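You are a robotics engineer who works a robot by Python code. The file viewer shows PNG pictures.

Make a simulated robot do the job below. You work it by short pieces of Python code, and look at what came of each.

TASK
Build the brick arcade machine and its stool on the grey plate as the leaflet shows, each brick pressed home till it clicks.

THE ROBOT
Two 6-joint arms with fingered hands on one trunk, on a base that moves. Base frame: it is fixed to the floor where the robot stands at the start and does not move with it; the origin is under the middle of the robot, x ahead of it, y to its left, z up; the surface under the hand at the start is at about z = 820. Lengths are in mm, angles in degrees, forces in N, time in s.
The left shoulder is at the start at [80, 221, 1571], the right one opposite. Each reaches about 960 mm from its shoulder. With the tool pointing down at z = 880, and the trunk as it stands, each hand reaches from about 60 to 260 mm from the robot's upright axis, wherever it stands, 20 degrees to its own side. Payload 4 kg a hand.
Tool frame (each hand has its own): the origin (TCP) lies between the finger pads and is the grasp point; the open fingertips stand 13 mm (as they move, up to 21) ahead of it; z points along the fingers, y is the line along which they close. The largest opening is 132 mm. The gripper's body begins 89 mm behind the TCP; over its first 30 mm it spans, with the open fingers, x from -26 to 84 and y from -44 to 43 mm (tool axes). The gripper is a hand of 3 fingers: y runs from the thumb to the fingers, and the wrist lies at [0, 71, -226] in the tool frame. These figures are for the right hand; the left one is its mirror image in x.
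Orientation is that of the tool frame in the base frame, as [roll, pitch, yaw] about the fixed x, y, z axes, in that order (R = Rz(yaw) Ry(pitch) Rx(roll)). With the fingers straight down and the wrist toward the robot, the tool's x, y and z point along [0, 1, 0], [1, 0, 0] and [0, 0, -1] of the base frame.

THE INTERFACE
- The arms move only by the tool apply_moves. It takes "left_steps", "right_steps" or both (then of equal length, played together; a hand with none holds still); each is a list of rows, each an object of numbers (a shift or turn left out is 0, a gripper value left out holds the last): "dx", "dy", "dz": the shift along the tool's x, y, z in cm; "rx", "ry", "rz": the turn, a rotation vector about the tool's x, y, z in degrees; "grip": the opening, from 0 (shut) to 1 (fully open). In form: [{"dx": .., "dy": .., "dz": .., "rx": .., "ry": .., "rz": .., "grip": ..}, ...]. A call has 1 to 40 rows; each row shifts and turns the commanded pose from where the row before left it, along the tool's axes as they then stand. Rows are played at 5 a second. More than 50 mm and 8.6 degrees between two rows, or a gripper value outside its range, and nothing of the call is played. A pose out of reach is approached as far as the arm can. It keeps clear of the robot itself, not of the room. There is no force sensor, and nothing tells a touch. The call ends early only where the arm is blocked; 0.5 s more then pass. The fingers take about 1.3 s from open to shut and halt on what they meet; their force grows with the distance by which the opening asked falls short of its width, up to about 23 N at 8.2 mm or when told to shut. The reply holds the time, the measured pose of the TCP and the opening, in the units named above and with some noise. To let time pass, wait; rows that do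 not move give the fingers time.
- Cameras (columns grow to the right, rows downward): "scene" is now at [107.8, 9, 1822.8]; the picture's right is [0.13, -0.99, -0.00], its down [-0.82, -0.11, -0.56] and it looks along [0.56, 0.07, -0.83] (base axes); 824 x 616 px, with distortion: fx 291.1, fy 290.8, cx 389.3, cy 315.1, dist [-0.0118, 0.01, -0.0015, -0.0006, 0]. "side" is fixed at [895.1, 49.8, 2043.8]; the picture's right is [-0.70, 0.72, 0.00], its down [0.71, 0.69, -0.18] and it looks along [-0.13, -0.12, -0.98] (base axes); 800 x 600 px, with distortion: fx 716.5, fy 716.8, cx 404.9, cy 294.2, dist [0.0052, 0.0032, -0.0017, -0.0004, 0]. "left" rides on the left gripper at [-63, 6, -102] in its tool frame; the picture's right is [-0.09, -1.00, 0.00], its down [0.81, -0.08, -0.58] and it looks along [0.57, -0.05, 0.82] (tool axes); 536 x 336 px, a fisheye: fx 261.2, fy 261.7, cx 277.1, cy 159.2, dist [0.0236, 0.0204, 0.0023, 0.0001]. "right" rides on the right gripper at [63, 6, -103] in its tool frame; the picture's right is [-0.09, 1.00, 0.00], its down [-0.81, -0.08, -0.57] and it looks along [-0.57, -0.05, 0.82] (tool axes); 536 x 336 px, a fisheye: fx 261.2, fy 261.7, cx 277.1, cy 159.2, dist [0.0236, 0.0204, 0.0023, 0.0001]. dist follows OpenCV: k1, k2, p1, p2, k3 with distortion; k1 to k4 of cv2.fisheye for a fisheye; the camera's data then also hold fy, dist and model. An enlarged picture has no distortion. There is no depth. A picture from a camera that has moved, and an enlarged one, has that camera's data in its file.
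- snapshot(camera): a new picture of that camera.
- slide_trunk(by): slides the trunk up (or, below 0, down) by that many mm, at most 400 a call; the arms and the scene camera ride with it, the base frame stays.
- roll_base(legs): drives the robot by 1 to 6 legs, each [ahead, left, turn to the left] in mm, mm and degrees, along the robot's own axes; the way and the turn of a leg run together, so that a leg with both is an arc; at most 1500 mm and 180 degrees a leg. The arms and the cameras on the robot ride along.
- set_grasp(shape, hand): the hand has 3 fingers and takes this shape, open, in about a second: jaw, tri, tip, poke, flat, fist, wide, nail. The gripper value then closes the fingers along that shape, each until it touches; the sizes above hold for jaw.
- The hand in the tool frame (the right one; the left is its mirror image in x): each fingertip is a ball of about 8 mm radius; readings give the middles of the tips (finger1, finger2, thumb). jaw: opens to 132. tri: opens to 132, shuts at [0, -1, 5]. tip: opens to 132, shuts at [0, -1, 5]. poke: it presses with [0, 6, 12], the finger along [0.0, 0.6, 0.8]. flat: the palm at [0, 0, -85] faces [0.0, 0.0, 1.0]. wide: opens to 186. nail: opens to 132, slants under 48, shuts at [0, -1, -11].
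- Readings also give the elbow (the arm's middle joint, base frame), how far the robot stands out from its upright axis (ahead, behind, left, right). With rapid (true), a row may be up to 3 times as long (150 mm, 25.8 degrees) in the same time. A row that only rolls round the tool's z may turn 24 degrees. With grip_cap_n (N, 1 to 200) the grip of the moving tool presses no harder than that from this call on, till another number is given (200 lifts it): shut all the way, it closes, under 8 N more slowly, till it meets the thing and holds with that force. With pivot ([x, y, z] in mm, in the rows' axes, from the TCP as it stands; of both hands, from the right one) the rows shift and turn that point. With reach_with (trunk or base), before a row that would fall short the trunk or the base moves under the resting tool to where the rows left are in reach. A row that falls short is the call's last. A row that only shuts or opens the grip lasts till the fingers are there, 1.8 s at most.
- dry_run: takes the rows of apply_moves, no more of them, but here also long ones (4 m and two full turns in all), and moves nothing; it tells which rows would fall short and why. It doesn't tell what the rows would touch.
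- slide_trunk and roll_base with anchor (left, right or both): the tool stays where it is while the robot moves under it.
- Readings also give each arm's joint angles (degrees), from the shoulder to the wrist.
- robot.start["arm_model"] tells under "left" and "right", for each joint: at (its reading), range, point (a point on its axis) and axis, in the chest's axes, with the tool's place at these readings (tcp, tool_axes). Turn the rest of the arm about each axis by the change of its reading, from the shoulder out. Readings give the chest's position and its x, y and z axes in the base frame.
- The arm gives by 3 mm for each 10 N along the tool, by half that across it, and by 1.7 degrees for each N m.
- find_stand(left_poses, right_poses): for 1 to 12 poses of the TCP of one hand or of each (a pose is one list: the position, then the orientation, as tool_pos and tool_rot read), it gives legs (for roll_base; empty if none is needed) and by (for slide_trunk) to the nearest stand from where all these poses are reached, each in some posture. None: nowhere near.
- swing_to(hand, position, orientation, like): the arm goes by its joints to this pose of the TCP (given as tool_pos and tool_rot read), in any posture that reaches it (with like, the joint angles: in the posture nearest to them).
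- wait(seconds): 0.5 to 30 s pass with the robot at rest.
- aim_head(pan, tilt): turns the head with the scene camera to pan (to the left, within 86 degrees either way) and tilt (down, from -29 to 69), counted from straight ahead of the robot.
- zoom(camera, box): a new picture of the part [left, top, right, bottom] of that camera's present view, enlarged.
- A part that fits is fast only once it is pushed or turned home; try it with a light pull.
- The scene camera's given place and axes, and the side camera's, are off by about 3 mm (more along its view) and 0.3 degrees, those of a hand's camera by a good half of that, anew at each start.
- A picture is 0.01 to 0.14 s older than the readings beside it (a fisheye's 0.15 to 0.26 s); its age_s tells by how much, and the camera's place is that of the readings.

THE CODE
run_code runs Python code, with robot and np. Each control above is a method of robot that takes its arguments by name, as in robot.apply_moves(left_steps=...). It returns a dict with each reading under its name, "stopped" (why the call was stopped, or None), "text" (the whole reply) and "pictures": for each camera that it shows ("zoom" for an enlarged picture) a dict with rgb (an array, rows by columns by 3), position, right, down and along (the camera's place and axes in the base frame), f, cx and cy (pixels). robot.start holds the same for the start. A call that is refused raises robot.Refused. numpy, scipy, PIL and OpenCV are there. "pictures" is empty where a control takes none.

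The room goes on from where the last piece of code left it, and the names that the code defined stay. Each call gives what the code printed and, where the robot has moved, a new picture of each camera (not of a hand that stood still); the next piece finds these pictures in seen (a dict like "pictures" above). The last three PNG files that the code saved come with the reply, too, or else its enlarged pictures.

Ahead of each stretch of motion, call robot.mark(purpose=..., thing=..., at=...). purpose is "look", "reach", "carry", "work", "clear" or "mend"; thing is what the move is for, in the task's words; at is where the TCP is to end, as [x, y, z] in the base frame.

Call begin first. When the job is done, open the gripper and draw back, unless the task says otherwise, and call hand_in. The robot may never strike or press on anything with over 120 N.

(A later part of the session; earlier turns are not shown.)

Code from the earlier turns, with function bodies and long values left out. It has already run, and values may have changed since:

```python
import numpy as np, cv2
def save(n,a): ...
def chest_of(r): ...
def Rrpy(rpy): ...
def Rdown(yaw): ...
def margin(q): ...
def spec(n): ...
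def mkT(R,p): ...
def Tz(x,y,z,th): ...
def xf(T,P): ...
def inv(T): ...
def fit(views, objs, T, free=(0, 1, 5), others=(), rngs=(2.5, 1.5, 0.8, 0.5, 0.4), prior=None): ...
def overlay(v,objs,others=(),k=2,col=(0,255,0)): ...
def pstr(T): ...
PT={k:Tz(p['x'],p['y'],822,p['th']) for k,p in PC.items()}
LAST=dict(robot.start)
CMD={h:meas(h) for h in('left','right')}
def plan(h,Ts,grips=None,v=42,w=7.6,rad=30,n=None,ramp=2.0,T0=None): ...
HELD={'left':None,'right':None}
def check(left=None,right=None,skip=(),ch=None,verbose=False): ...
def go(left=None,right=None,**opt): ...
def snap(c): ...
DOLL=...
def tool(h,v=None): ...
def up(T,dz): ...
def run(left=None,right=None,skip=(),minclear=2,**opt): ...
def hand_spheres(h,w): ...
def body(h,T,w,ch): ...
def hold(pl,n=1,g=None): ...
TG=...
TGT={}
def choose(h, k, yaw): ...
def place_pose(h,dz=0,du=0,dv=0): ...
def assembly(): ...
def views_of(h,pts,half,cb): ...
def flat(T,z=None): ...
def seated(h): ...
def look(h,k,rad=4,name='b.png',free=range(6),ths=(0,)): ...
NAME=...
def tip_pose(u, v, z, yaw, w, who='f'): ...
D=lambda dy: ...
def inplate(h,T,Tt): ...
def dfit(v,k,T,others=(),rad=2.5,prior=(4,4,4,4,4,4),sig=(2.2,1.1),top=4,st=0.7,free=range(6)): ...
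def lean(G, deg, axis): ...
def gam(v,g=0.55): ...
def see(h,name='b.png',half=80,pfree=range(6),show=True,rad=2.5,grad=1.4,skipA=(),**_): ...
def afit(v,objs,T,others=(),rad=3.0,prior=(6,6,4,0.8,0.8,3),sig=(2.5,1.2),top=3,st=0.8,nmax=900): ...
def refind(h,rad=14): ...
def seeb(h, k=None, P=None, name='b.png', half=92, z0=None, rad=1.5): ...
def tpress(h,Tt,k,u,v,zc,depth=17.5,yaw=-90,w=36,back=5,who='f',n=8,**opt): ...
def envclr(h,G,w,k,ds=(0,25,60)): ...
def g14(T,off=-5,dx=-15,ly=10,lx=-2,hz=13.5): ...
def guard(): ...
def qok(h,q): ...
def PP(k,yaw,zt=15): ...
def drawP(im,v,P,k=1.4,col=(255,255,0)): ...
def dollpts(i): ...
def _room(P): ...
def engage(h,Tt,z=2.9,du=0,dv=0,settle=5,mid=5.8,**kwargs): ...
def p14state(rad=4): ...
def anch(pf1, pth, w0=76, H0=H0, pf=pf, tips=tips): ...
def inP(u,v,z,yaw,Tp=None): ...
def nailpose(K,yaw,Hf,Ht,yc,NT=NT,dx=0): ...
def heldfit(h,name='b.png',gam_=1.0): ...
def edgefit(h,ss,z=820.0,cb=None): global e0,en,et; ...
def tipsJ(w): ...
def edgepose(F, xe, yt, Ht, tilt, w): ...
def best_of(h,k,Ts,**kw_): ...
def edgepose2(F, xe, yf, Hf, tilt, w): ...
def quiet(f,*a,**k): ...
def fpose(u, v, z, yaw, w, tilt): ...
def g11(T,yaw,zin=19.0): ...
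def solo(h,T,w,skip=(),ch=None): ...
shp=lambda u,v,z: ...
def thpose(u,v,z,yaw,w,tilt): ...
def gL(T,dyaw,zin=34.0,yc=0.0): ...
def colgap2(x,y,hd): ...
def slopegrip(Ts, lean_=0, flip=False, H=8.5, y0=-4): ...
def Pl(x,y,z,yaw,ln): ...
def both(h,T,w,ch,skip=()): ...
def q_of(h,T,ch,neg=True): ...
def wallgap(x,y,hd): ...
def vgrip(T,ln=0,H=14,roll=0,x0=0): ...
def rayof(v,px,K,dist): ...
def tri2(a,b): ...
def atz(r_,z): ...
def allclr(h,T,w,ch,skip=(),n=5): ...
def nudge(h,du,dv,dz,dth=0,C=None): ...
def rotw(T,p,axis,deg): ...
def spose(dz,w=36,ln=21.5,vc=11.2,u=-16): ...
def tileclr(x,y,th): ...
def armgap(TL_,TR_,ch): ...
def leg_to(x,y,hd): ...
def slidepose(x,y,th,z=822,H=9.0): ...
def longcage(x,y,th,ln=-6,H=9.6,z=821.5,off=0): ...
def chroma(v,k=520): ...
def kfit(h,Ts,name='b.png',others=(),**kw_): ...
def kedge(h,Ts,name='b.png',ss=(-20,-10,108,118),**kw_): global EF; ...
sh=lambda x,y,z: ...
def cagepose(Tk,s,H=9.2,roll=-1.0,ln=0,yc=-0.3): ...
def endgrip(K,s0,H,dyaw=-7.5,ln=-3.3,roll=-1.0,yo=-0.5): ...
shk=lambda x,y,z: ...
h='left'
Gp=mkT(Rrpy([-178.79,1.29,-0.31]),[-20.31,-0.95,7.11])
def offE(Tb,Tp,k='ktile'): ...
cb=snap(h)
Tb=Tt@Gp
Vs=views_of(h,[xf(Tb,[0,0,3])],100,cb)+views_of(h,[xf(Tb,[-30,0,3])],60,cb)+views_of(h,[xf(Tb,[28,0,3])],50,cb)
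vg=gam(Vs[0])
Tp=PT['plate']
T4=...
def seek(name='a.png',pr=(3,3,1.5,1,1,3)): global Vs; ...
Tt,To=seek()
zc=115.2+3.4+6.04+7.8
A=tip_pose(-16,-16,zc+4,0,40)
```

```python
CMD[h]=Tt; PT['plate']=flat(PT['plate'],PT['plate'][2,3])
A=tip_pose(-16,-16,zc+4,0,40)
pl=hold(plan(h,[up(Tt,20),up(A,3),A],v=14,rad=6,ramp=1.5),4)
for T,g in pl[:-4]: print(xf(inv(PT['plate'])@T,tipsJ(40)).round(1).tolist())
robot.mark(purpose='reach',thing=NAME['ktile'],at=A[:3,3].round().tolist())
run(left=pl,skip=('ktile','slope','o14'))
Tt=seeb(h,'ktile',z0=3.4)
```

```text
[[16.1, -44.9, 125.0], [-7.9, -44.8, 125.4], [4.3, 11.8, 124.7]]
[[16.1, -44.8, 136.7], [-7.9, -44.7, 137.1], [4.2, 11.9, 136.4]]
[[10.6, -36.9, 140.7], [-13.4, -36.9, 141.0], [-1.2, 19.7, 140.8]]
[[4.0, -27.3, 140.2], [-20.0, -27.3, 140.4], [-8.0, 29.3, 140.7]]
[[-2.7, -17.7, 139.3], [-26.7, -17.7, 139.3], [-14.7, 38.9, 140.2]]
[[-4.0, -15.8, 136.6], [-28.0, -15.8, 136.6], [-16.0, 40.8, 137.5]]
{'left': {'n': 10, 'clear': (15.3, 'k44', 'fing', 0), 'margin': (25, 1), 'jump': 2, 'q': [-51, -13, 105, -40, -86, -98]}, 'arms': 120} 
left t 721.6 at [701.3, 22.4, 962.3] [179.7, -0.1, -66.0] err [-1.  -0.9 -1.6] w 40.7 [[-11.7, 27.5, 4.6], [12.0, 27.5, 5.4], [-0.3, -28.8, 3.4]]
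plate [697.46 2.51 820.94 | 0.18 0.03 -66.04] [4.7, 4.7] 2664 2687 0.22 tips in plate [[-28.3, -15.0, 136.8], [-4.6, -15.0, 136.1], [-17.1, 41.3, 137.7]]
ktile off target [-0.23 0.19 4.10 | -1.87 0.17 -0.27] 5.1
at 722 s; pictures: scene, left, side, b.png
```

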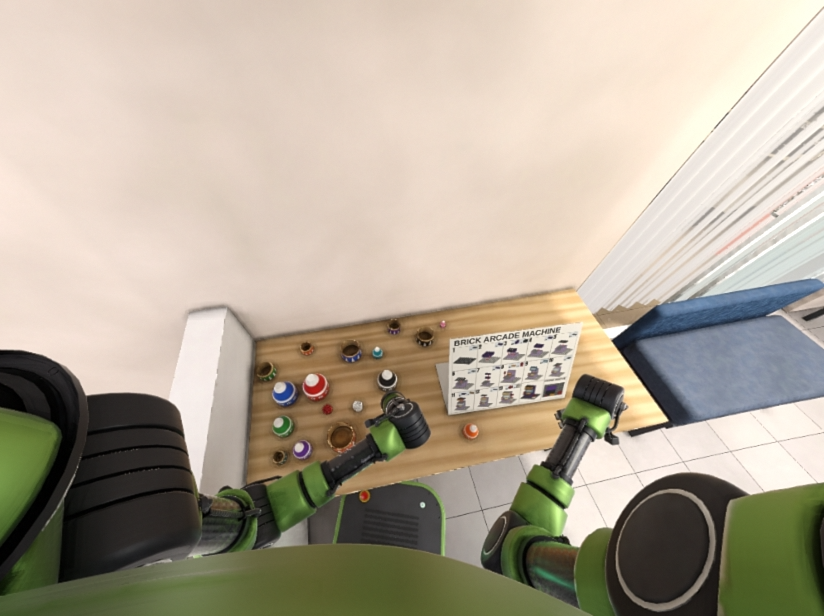

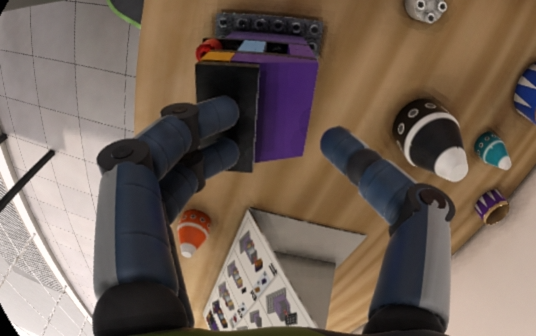

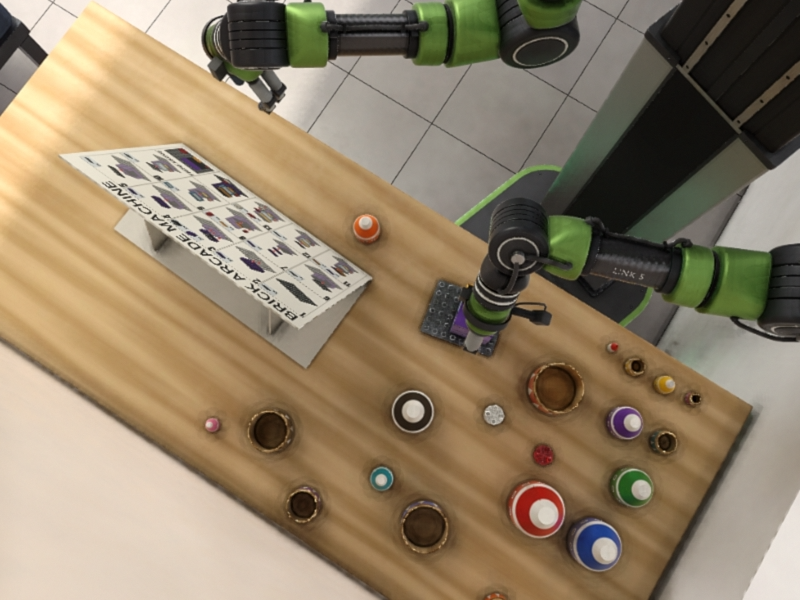

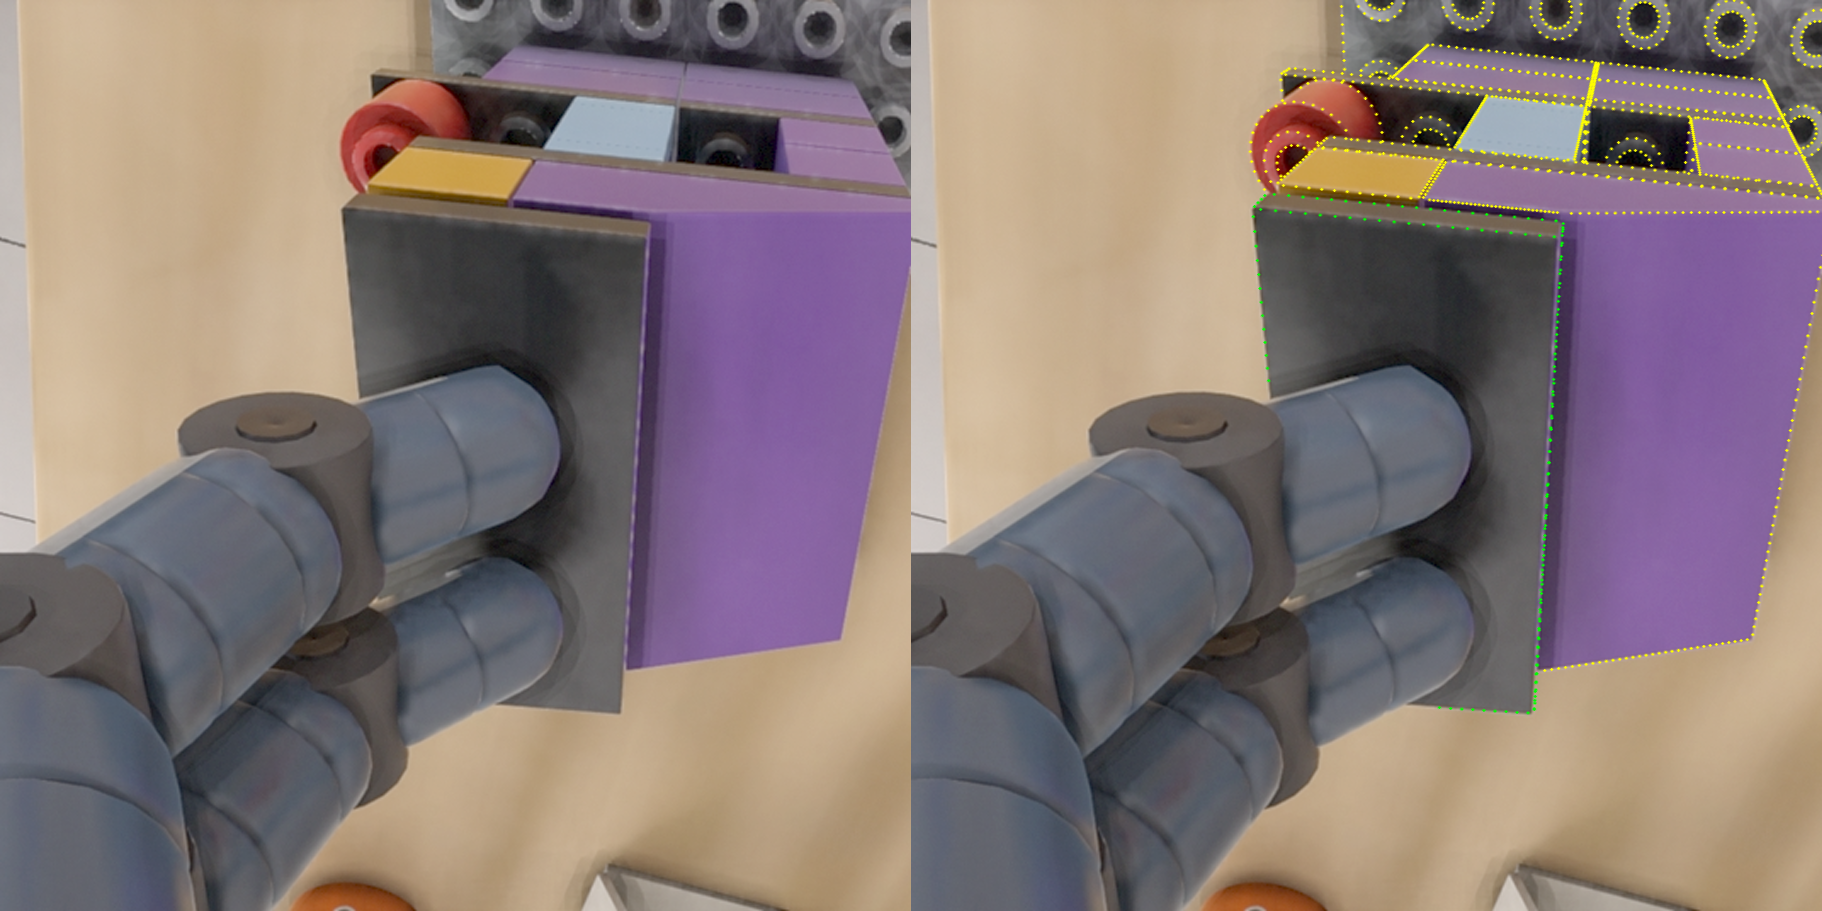

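```python
r=tpress(h,Tt,'ktile',-16,-15,zc,depth=17.5,yaw=0,w=39,back=5)
Tt=seeb(h,'ktile')
```

```text
left t 725.5 at [702.9, 21.9, 964.0] [-179.8, 0.0, -66.1] err [ 0.3 -0.4  0.6] w 40.7 [[-11.6, 29.3, 4.7], [12.2, 29.0, 5.0], [-0.3, -28.8, 3.4]]
plate [697.13 3.30 820.99 | 0.16 0.05 -66.09] [4.64, 4.64] 2659 2681 0.24 tips in plate [[-27.5, -15.7, 137.8], [-3.7, -15.4, 137.5], [-16.1, 42.4, 139.2]]
ktile off target [-0.18 0.19 0.41 | -1.92 0.33 -0.23] 4.77
at 726 s; pictures: scene, side, b.png
```

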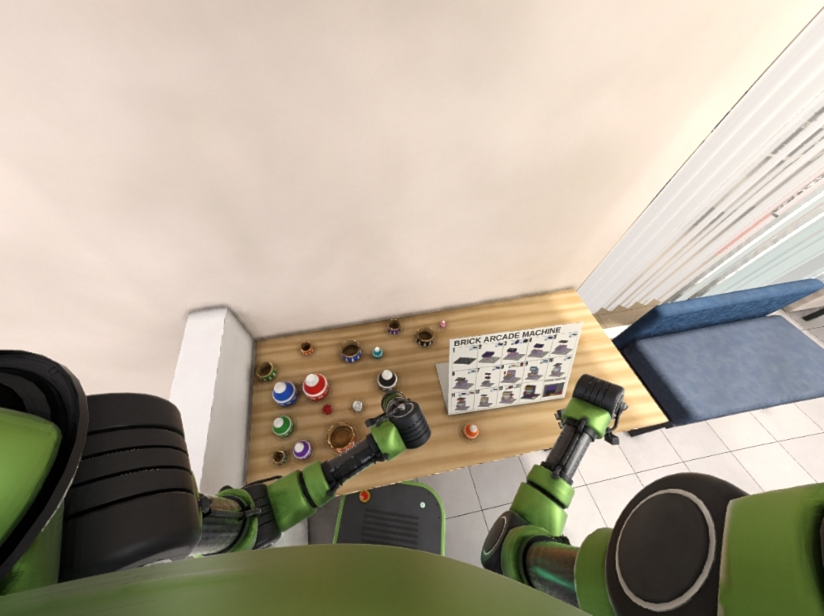

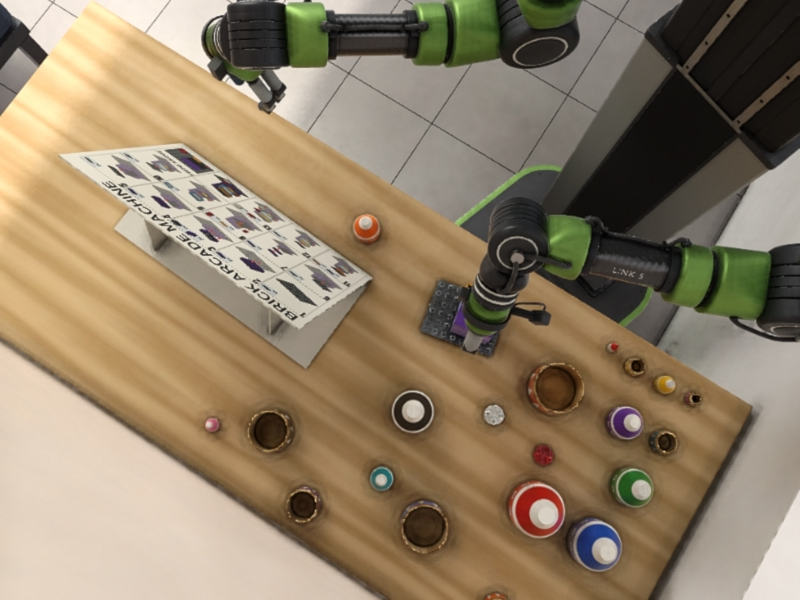

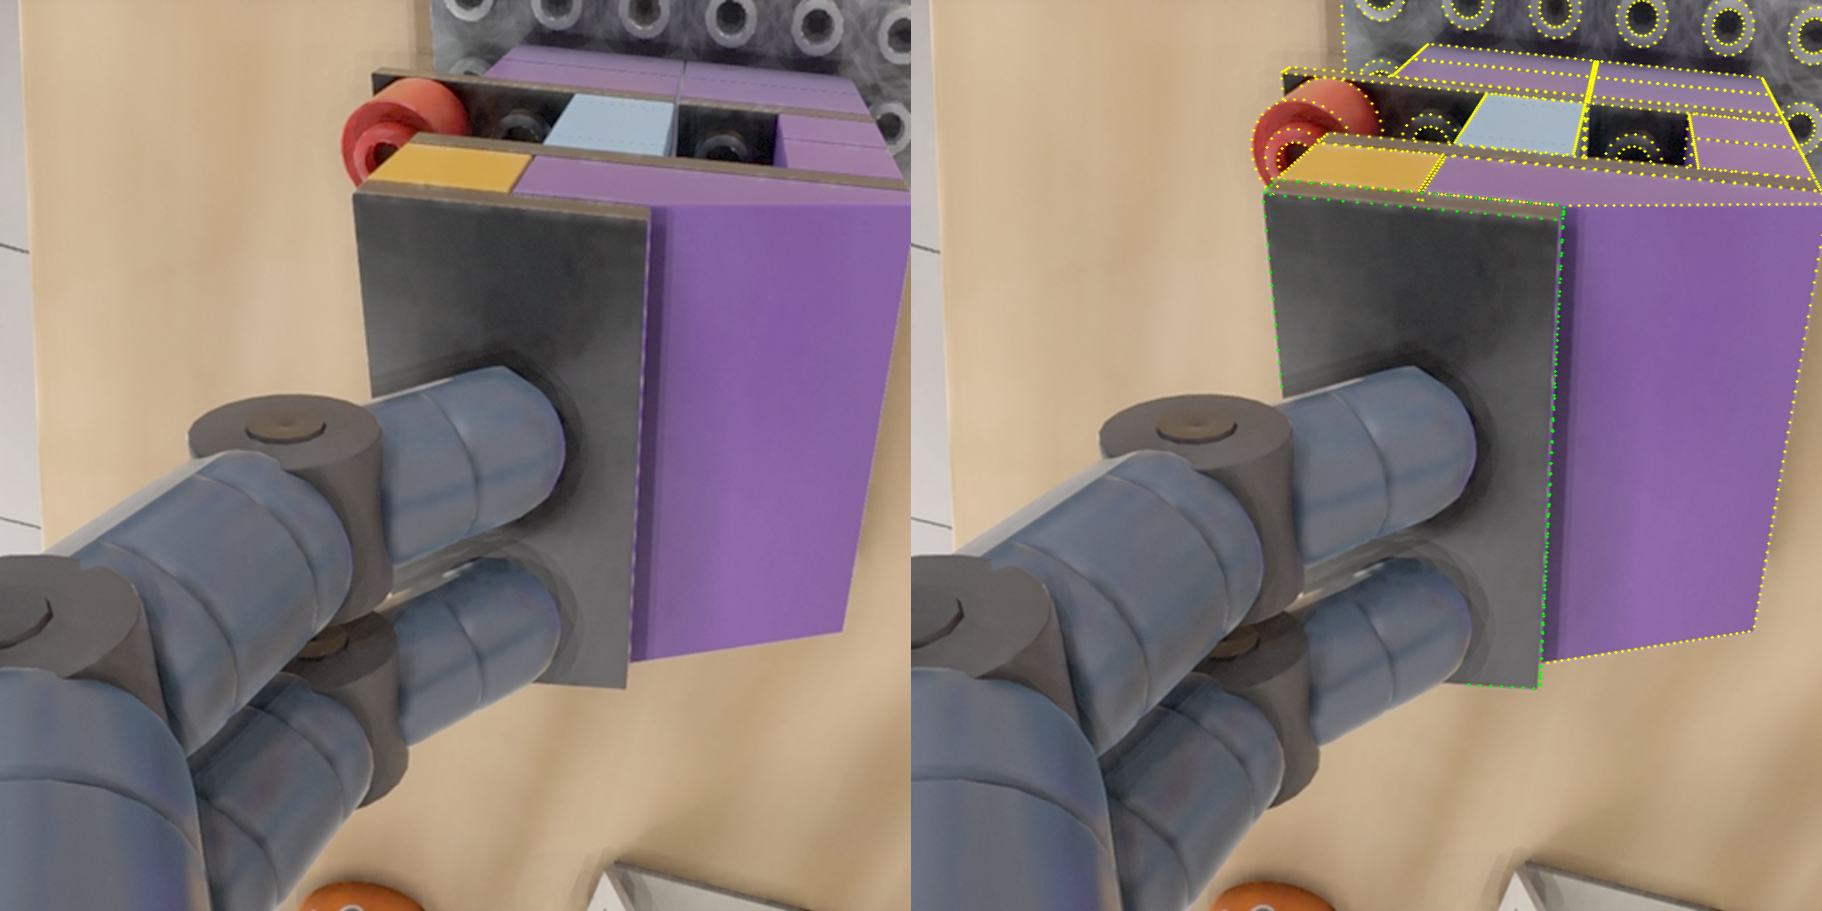

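```python
z1=robot.zoom(camera='scene',box=[446,372,526,420])['pictures']['zoom']['rgb']
z2=robot.zoom(camera='scene',box=[500,364,580,412])['pictures']['zoom']['rgb']
save('a.png',np.hstack([z1,z2]))
print(z1.shape,{k:pstr(T) for k,T in PT.items()},spec('w22'),spec('r22'),TG['w22'],TG['r22'])
print(DOLL)
z3=robot.zoom(camera='side',box=[440,370,580,480])['pictures']['zoom']['rgb']; save('c.png',z3)
```

```text
(613, 824, 3) {'plate': '[697.13 3.30 820.99 | 0.16 0.05 -66.09]', 'w22': '[782.67 150.50 822.00 | 0.00 0.00 -100.23]', 'r22': '[773.21 254.80 822.00 | 0.00 0.00 -38.64]'} (2, 2, np.float64(18.8384079236186), 'r') (2, 2, np.float64(6.038618826860602), 'r') (48, -32, 6.4, 0) (48, -32, 25.6, 0)
[(873, 49, 34, 98, 1), (985, 87, 19, 60, 1), (705, -224, 25, 66, 1), (1118, -173, 12, 43, 1), (821, 403, 37.5, 97, 1), (845.7, 299, 42, 107, 1), (np.float64(709.5246398497753), np.float64(389.0594467786214), 30.5, 78, 1), (np.float64(639.1246398497753), np.float64(313.5594467786214), 26.5, 68, 1), (560, 216.5, 7, 34, 1), (680, 193, 42, 44, 0), (np.float64(617.5246398497753), np.float64(382.5594467786214), 18.5, 23, 0), (990, 185, 39, 42, 0), (1100, 24, 27, 34, 0), (1056, -98, 35, 38, 0), (558.4, 266.7, 14, 20, 0), (np.float64(546.5246398497753), np.float64(321.0594467786214), 15, 45, 1), (528.1043875386664, 373.4657913735439, 10.5, 18, 0)]
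at 726 s; pictures: a.png, c.png
```

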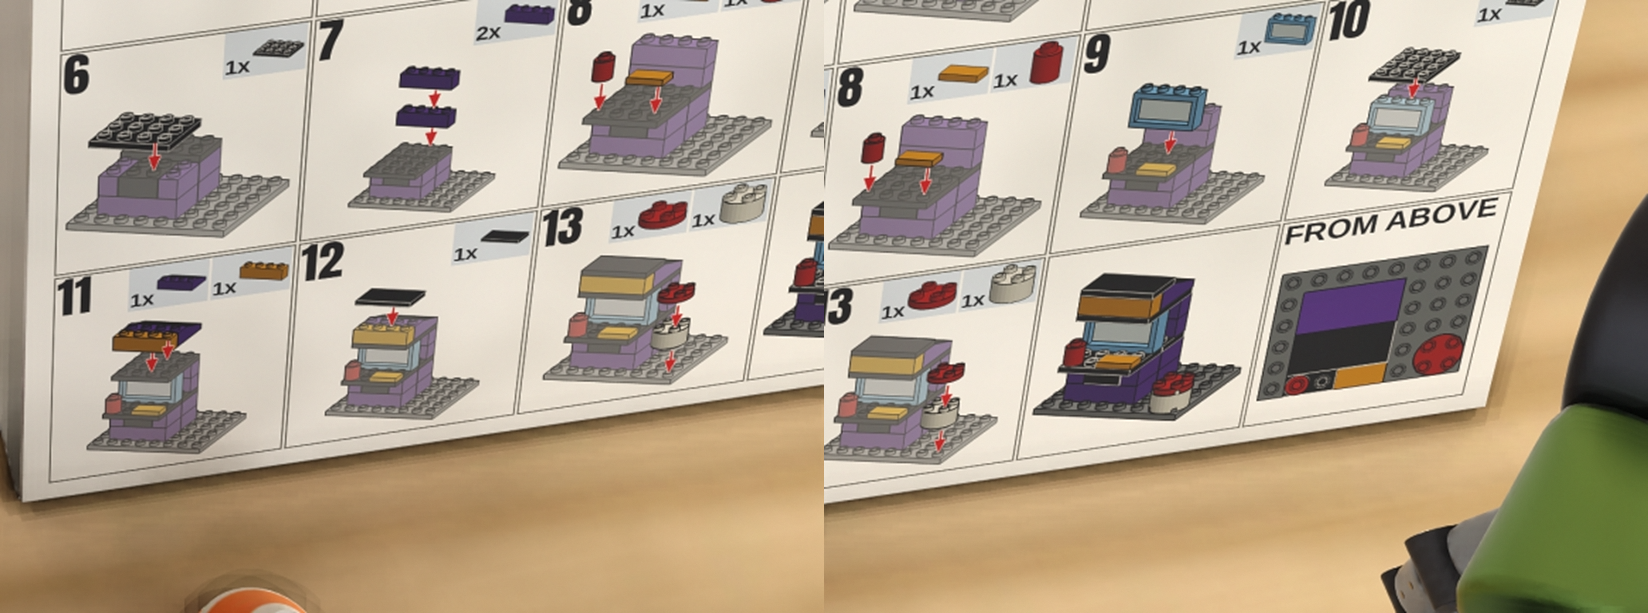

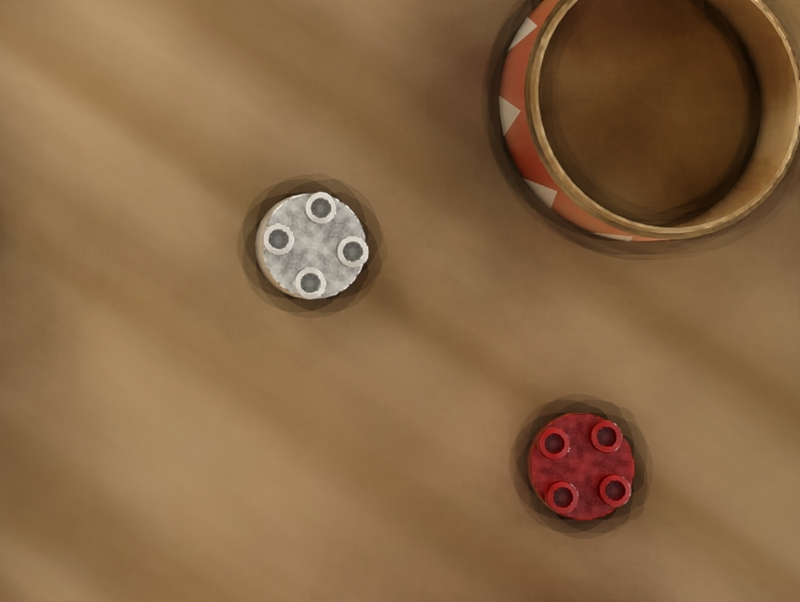

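```python
print(hand_spheres('left',30).round(1))
PT['plate']=flat(PT['plate'],821.7); ch=chest_of(LAST); Pp=PT['plate']
def gw(yaw,ln,H=14.0,x0=0,y0=1.5):
    # tool pose relative to the piece frame (piece bottom at origin)
    R=Rdown(yaw)@Rrpy([0,ln,0]); return mkT(R,np.array([0,0,H])-R@[x0,y0,4.6])
for ry in (-30,-15,0,10,20,30,45):
    for ln in (0,-5,-10,-15):
        T=Pp@Tz(48,-32,6.4,0)@gw(ry,ln); c=allclr(h,T,40,ch,skip=('w22','plate'),n=3); q=q_of(h,T) if False else body(h,T,40,ch)[3]
        print(ry,ln,[(a,b,c_) for a,b,c_,d in c],None if q is None else round(margin(q)))
```

```text
[[  12.    23.     5.     8. ]
 [ -12.    23.     5.     8. ]
 [   0.   -23.     5.     8.5]
 [  12.    28.4   -7.     9. ]
 [ -12.    28.4   -7.     9. ]
 [   0.   -28.4   -7.     9.5]
 [  12.    35.   -21.    10. ]
 [ -12.    35.   -21.    10. ]
 [   0.   -35.   -21.    10.5]
 [  12.    40.4  -33.    11.5]
 [ -12.    40.4  -33.    11.5]
 [   0.   -40.4  -33.    12. ]
 [  12.    46.8  -44.    14. ]
 [ -12.    46.8  -44.    14. ]
 [   0.   -46.8  -44.    14.5]
 [  12.    38.9  -65.    13. ]
 [ -12.    38.9  -65.    13. ]
 [   0.   -38.9  -65.    13.5]
 [   0.   -18.  -112.    30. ]
 [   0.   -18.  -135.    30. ]
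 [   0.     0.  -112.    30. ]
 [   0.     0.  -135.    30. ]
 [   0.    18.  -112.    30. ]
 [   0.    18.  -135.    30. ]
 [ -70.     7.  -112.    18. ]
 [ -48.     6.  -120.    12. ]
 [   0.    10.6 -153.8   42. ]
 [   0.    28.4 -175.    42. ]
 [   0.    46.2 -196.2   42. ]
 [  38.     0.  -122.    13. ]
 [   0.     0.  -125.    38. ]]
-30 0 [(-2.2, 'ktile', 'cam'), (0.7, 'slope', 'cam'), (1.1, 'k34', 'fing')] 50
-30 -5 [(2.8, 'k34', 'fing'), (3.4, 'ktile', 'cam'), (3.5, 'otile', 'fing')] 48
-30 -10 [(4.7, 'k34', 'fing'), (5.1, 'otile', 'fing'), (8.1, 'ktile', 'cam')] 46
-30 -15 [(6.1, 'k34', 'fing'), (7.0, 'otile', 'fing'), (11.2, 'p24R', 'fing')] 45
-15 0 [(-2.2, 'ktile', 'cam'), (0.0, 'o14', 'cam'), (1.3, 'slope', 'cam')] 49
-15 -5 [(3.4, 'ktile', 'cam'), (5.6, 'o14', 'cam'), (7.5, 'slope', 'cam')] 45
-15 -10 [(8.1, 'ktile', 'cam'), (10.5, 'o14', 'cam'), (12.7, 'k34', 'fing')] 41
-15 -15 [(11.9, 'ktile', 'cam'), (13.2, 'k34', 'fing'), (14.1, 'o14', 'cam')] 38
0 0 [(-1.3, 'ktile', 'cam'), (2.1, 'o14', 'cam'), (8.9, 'slope', 'palm')] 39
0 -5 [(4.1, 'ktile', 'cam'), (7.4, 'o14', 'cam'), (16.5, 'slope', 'cam')] 36
0 -10 [(8.7, 'ktile', 'cam'), (12.3, 'o14', 'cam'), (20.3, 'k34', 'fing')] 33
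0 -15 [(12.4, 'ktile', 'cam'), (15.4, 'o14', 'cam'), (20.9, 'k34', 'fing')] 31
10 0 [(2.7, 'ktile', 'palm'), (6.2, 'slope', 'palm'), (6.3, 'o14', 'palm')] 33
10 -5 [(8.6, 'ktile', 'cam'), (12.4, 'o14', 'cam'), (12.6, 'p14R', 'fing')] 30
10 -10 [(11.6, 'ktile', 'cam'), (15.8, 'o14', 'cam'), (16.8, 'p14L', 'fing')] 28
10 -15 [(14.2, 'ktile', 'cam'), (17.7, 'o14', 'cam'), (18.3, 'p24R', 'fing')] 27
20 0 [(-0.3, 'p14R', 'fing'), (-0.2, 'ktile', 'palm'), (-0.2, 'p14L', 'fing')] 28
20 -5 [(3.7, 'p14L', 'fing'), (3.7, 'p14R', 'fing'), (8.1, 'ktile', 'palm')] 26
20 -10 [(7.6, 'p14R', 'fing'), (7.7, 'p14L', 'fing'), (11.4, 'k24', 'fing')] 24
20 -15 [(11.5, 'p14R', 'fing'), (11.7, 'p14L', 'fing'), (13.3, 'p24R', 'fing')] 23
30 0 [(-7.9, 'p14R', 'fing'), (-7.7, 'p14L', 'fing'), (-2.7, 'ktile', 'palm')] 23
30 -5 [(-4.8, 'p14R', 'fing'), (-4.7, 'p14L', 'fing'), (1.8, 'k24', 'fing')] 21
30 -10 [(-1.2, 'p14R', 'fing'), (-1.1, 'p14L', 'fing'), (4.1, 'k24', 'fing')] 20
30 -15 [(2.4, 'p14R', 'fing'), (2.6, 'p14L', 'fing'), (6.4, 'k24', 'fing')] 20
45 0 [(-11.5, 'win', 'fing'), (-11.4, 'k44', 'fing'), (-7.4, 'k34', 'fing')] 17
45 -5 [(-8.7, 'win', 'fing'), (-7.1, 'k44', 'fing'), (-6.3, 'p14R', 'fing')] 16
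45 -10 [(-9.2, 'p14R', 'fing'), (-8.7, 'p14L', 'fing'), (-5.4, 'win', 'fing')] 15
45 -15 [(-9.8, 'p14R', 'fing'), (-8.9, 'p14L', 'fing'), (-3.3, 'k24', 'fing')] 16
at 726 s; pictures: none, as the robot has not moved
```

```python
CMD[h]=Tt
Gk=gw(5,-10,14.0); Tg=PT['w22']@Gk; Hh=up(Tg,22); print(pstr(Tg),allclr(h,Tg,40,ch,skip=('w22',)))
W=[up(Tt,16),mkT(Rdown(-84)@Rrpy([0,-7,0]),[765,125,950]),up(Hh,20),Hh]
pl=hold(plan(h,W,grips=[None,44/132,None,None],v=36,rad=30),4)
robot.mark(purpose='reach',thing=NAME['w22'],at=Tg[:3,3].round().tolist())
run(left=pl)
o,Tt=look(h,'w22')
```

```text
[784.09 149.56 840.53 | -180.00 10.00 -95.23] [(15.9, 'doll9', 'fing', 13), (51.5, 'doll0', 'fing', 14), (60.7, 'plate', 'fing', 6), (63.0, 'slope', 'palm', 22), (64.7, 'p14R', 'fing', 12)]
{'left': {'n': 13, 'clear': (10.9, 'w22', 'fing', 8), 'margin': (28, 0), 'jump': 10, 'q': [-22, -14, 88, -34, -44, -141]}, 'arms': 149} 
left t 728.2 at [784.4, 148.5, 863.3] [180.0, 10.2, -95.4] err [ 0.3 -1.1  0.8] w 43.8 [[-12.0, 30.3, 4.5], [12.2, 29.7, 5.6], [-0.3, -31.3, 4.3]]
w22 [782.95 149.54 822.68 | 0.10 -0.12 -100.14] was [782.67 150.50 822.00 | 0.00 0.00 -100.23] s 7.7 231 232 0.01 | in tool [6.01 0.95 41.46 | -179.09 10.28 5.00]
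at 728 s; pictures: scene, left, side, b.png
```

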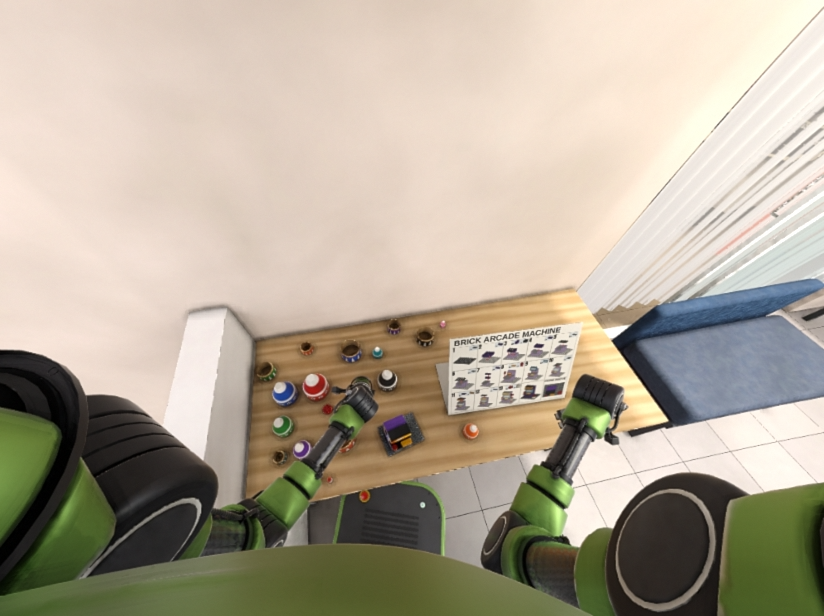

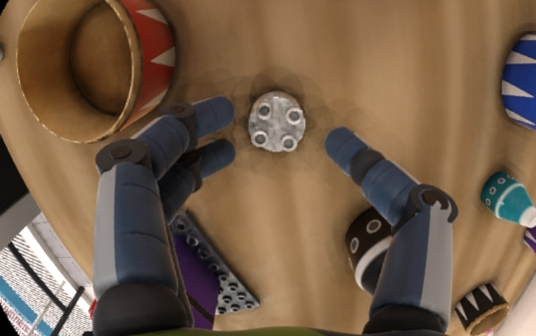

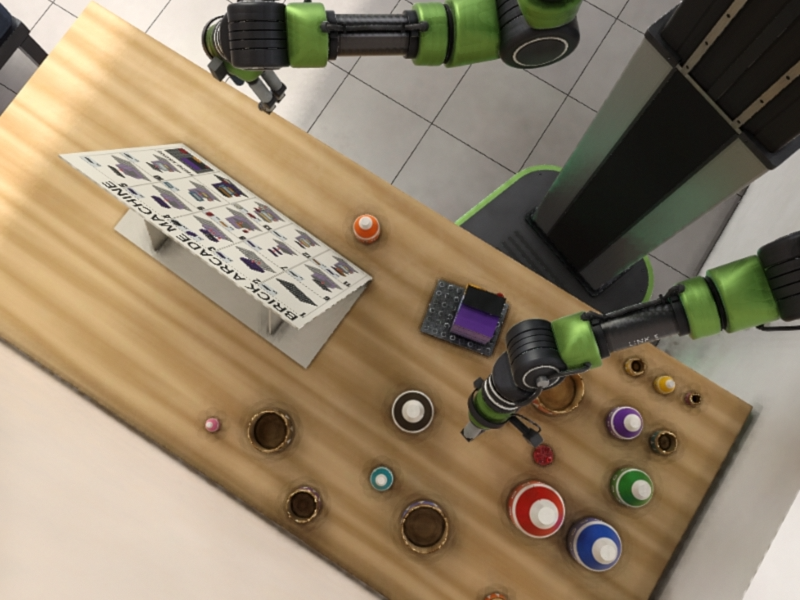

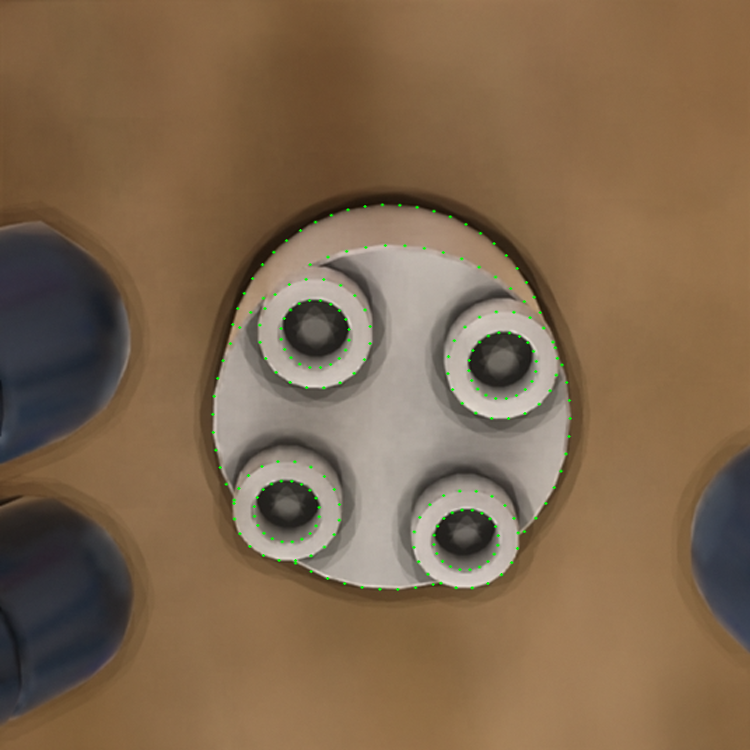

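```python
PT['w22']=flat(o['T'],o['T'][2,3]); CMD[h]=Tt; Tg=PT['w22']@gw(5,-10,13.5)
pl=hold(plan(h,[Tg],n=4,ramp=1.5),2); pl=hold(pl+[(Tg,0.0)],2)
run(left=pl,skip=('w22',),grip_cap_n=14)
o,Tt=look(h,'w22'); print(inplate(h,o['T'],Tt).tolist())
```

```text
{'left': {'n': 9, 'clear': (15.7, 'doll9', 'fing', 3), 'margin': (31, 0), 'jump': 2, 'q': [-23, -12, 83, -36, -41, -138]}, 'arms': 295} 
left t 731.1 at [783.8, 149.0, 839.4] [-180.0, 9.7, -95.1] err [-0.6  0.4 -1.3] w 25.8 [[-11.2, 19.0, 5.5], [12.7, 19.1, 4.7], [0.1, -21.1, 3.2]]
w22 [784.20 149.67 823.44 | 1.12 0.89 -99.37] was [782.95 149.54 822.68 | 0.00 0.00 -100.14] s 7.7 219 219 0.03 | in tool [1.83 0.37 16.92 | -178.18 8.77 4.27]
[[-9.7, -19.1, 13.7], [14.0, -17.5, 10.8], [-1.2, 21.7, 13.4]]
at 731 s; pictures: scene, left, side, b.png
```

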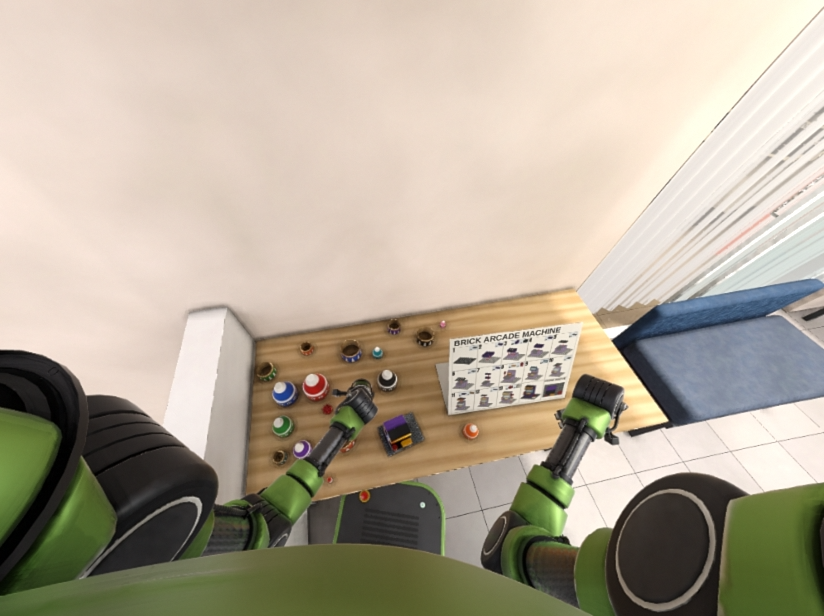

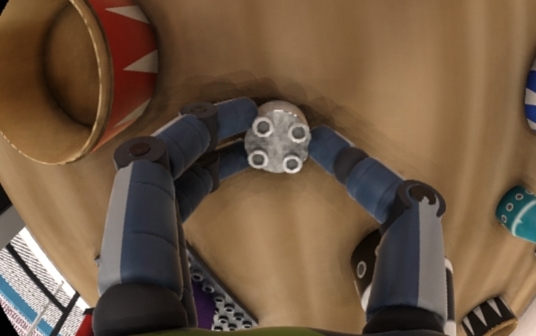

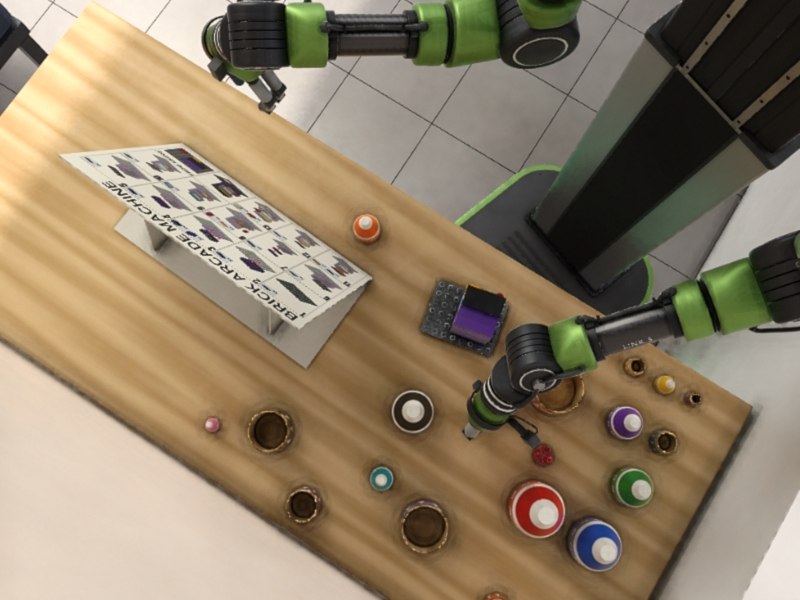

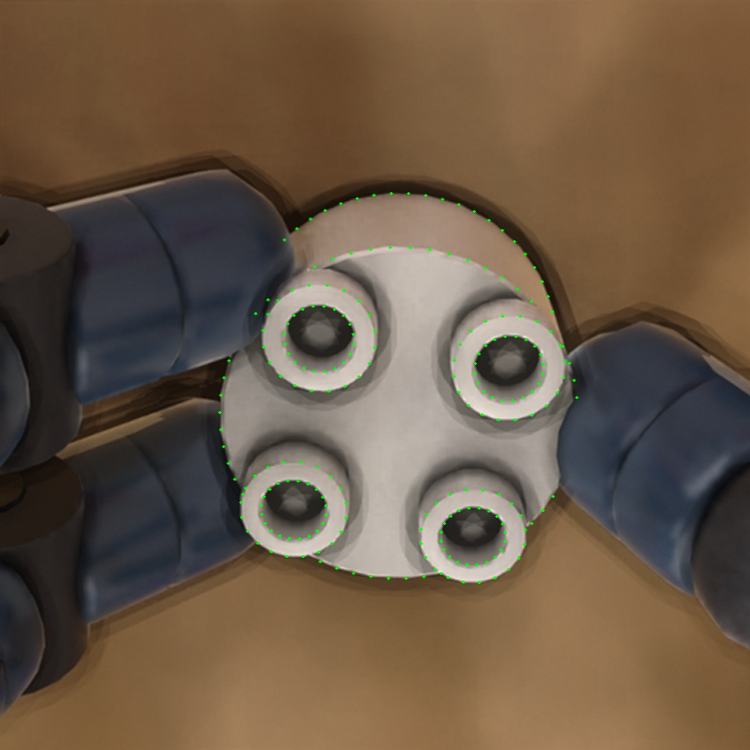

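```python
HELD[h]=('w22',inv(Tt)@o['T']); PT.pop('w22'); CMD[h]=Tt
choose(h,'w22',-61); H_=place_pose(h,12); print(pstr(H_),pstr(TGT['w22']))
ux=PT['plate'][:3,0]
W=[up(Tt,40),mkT(Rdown(-86)@Rrpy([0,-9,0]),[772,85,965]),mkT(Rdown(-70)@Rrpy([0,-9,0]),[735,-45,975]),mkT(H_[:3,:3],H_[:3,3]+ux*12+[0,0,70]),up(H_,15),H_]
pl=hold(plan(h,W,v=38,rad=35),4)
print([check(left=pl[i:i+1])['left']['clear'] for i in range(len(pl)-4)])
```

```text
[688.35 -53.92 857.09 | 178.82 8.88 -62.05] [48.00 -32.00 6.40 | 0.00 0.00 0.00]
[(26.1, 'doll9', 'fing', 0), (39.2, 'doll9', 'fing', 0), (44.4, 'slope', 'fing', 0), (40.6, 'slope', 'fing', 0), (36.7, 'slope', 'fing', 0), (23.3, 'slope', 'fing', 0), (17.9, 'slope', 'held', 0), (21.6, 'slope', 'held', 0), (24.5, 'ktile', 'fing', 0), (26.6, 'k44', 'held', 0), (20.7, 'otile', 'held', 0), (14.8, 'k34', 'fing', 0), (8.6, 'plate', 'held', 0)]
at 731 s; pictures: none, as the robot has not moved
```

```python
robot.mark(purpose='carry',thing=NAME['w22'],at=place_pose(h,0)[:3,3].round().tolist())
run(left=pl)
Tt=see(h,half=80,rad=2.5)
```

```text
{'left': {'n': 17, 'clear': (8.6, 'plate', 'held', 12), 'margin': (21, 9), 'jump': 9, 'q': [-58, 8, 65, -39, -85, -82]}, 'arms': 113} 
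left t 734.6 at [686.7, -51.9, 856.3] [178.9, 9.1, -62.2] err [-1.6  2.  -0.8] w 25.2 [[-11.2, 19.0, 5.5], [12.7, 19.1, 4.7], [0.1, -21.1, 3.2]]
off target [-2.94 -0.10 11.27 | 0.13 0.67 0.06] | in hand [1.92 0.33 16.98 | -178.03 8.49 4.30] | plate [696.89 2.41 821.28 | 0.21 -0.13 -66.27]
   tool [686.48 -52.16 855.99 | 179.04 9.12 -62.10] cmd [688.35 -53.92 857.09 | 178.82 8.88 -62.05] score 5.14 n 442 454 0.04 tips [[-9.9, -19.1, 13.7], [13.8, -17.5, 11.0], [-1.3, 21.7, 13.4]]
at 735 s; pictures: scene, left, side, b.png
```

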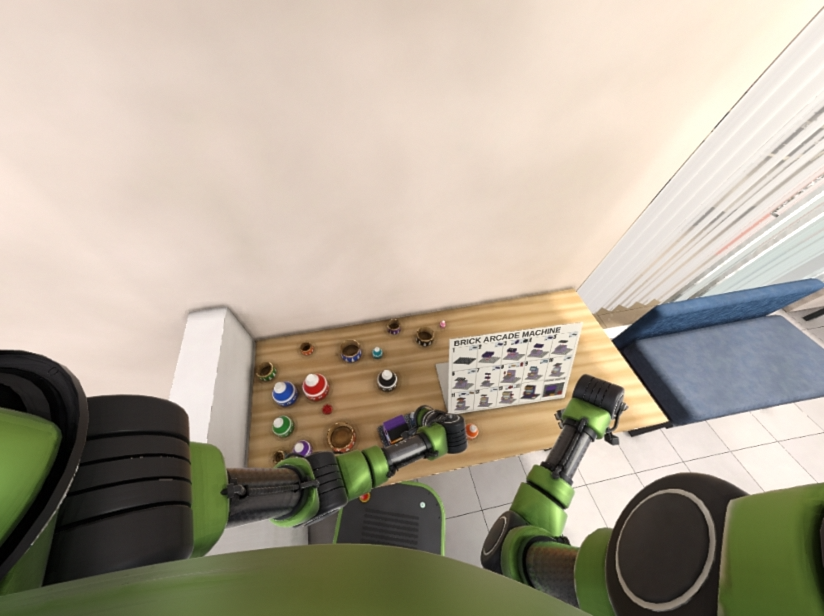

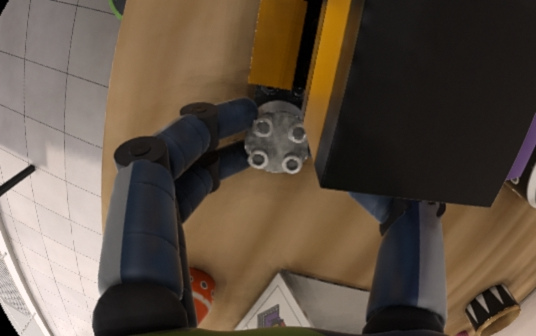

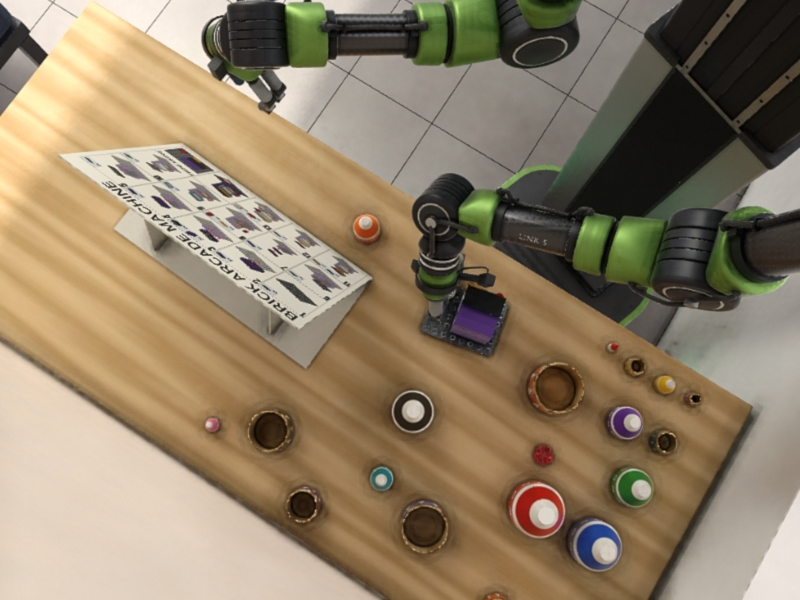

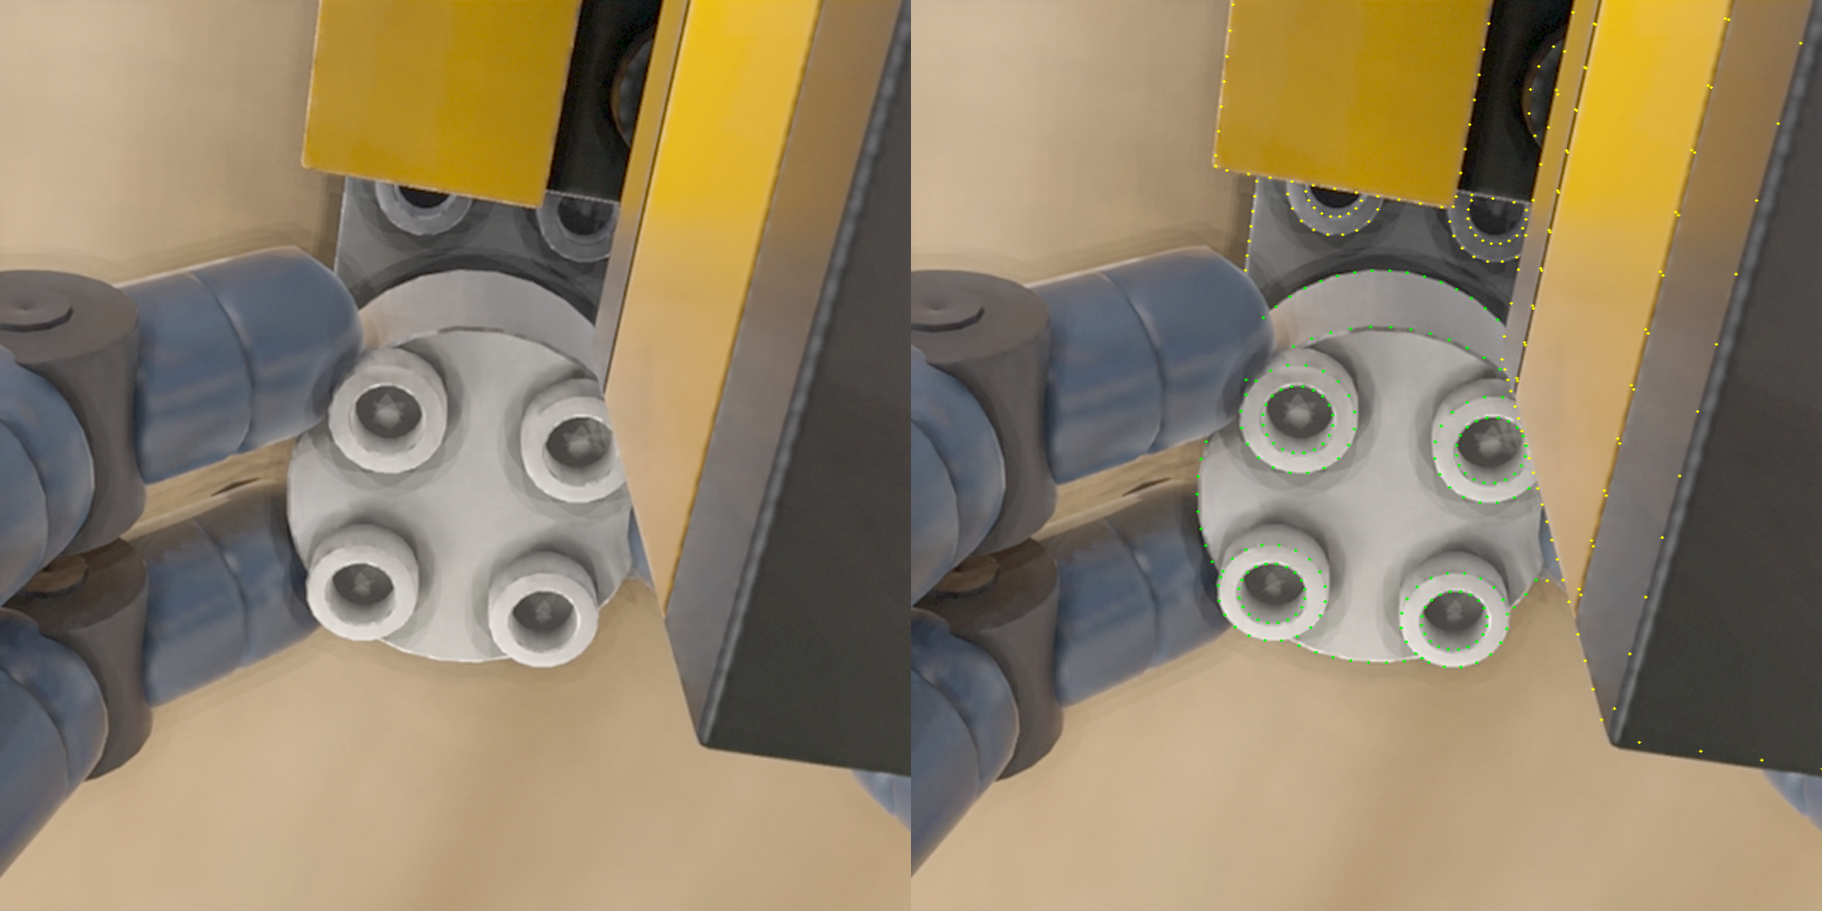

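```python
CMD[h]=Tt; PT['plate']=flat(PT['plate'],PT['plate'][2,3])
go(left=hold(plan(h,[place_pose(h,6.0)],n=2,ramp=0.5),4))
Tt=see(h,half=80,rad=1.5,grad=0.7)
```

```text
left t 735.9 at [687.5, -57.2, 850.0] [178.4, 8.4, -62.3] err [-0.4 -2.6 -0.7] w 25.2 [[-11.2, 19.0, 5.5], [12.7, 19.1, 4.7], [0.1, -21.1, 3.2]]
off target [1.04 -0.40 5.99 | -0.03 0.05 0.08] | in hand [1.87 0.27 16.92 | -177.85 8.46 4.27] | plate [696.31 3.11 820.60 | 0.07 -0.18 -66.32]
   tool [687.23 -55.01 850.10 | 178.50 8.46 -62.23] cmd [687.85 -54.64 850.74 | 178.65 8.61 -62.22] score 5.4 n 432 452 0.04 tips [[-9.8, -19.2, 13.7], [13.9, -17.6, 11.0], [-1.3, 21.7, 13.3]]
at 736 s; pictures: scene, left, side, b.png
```

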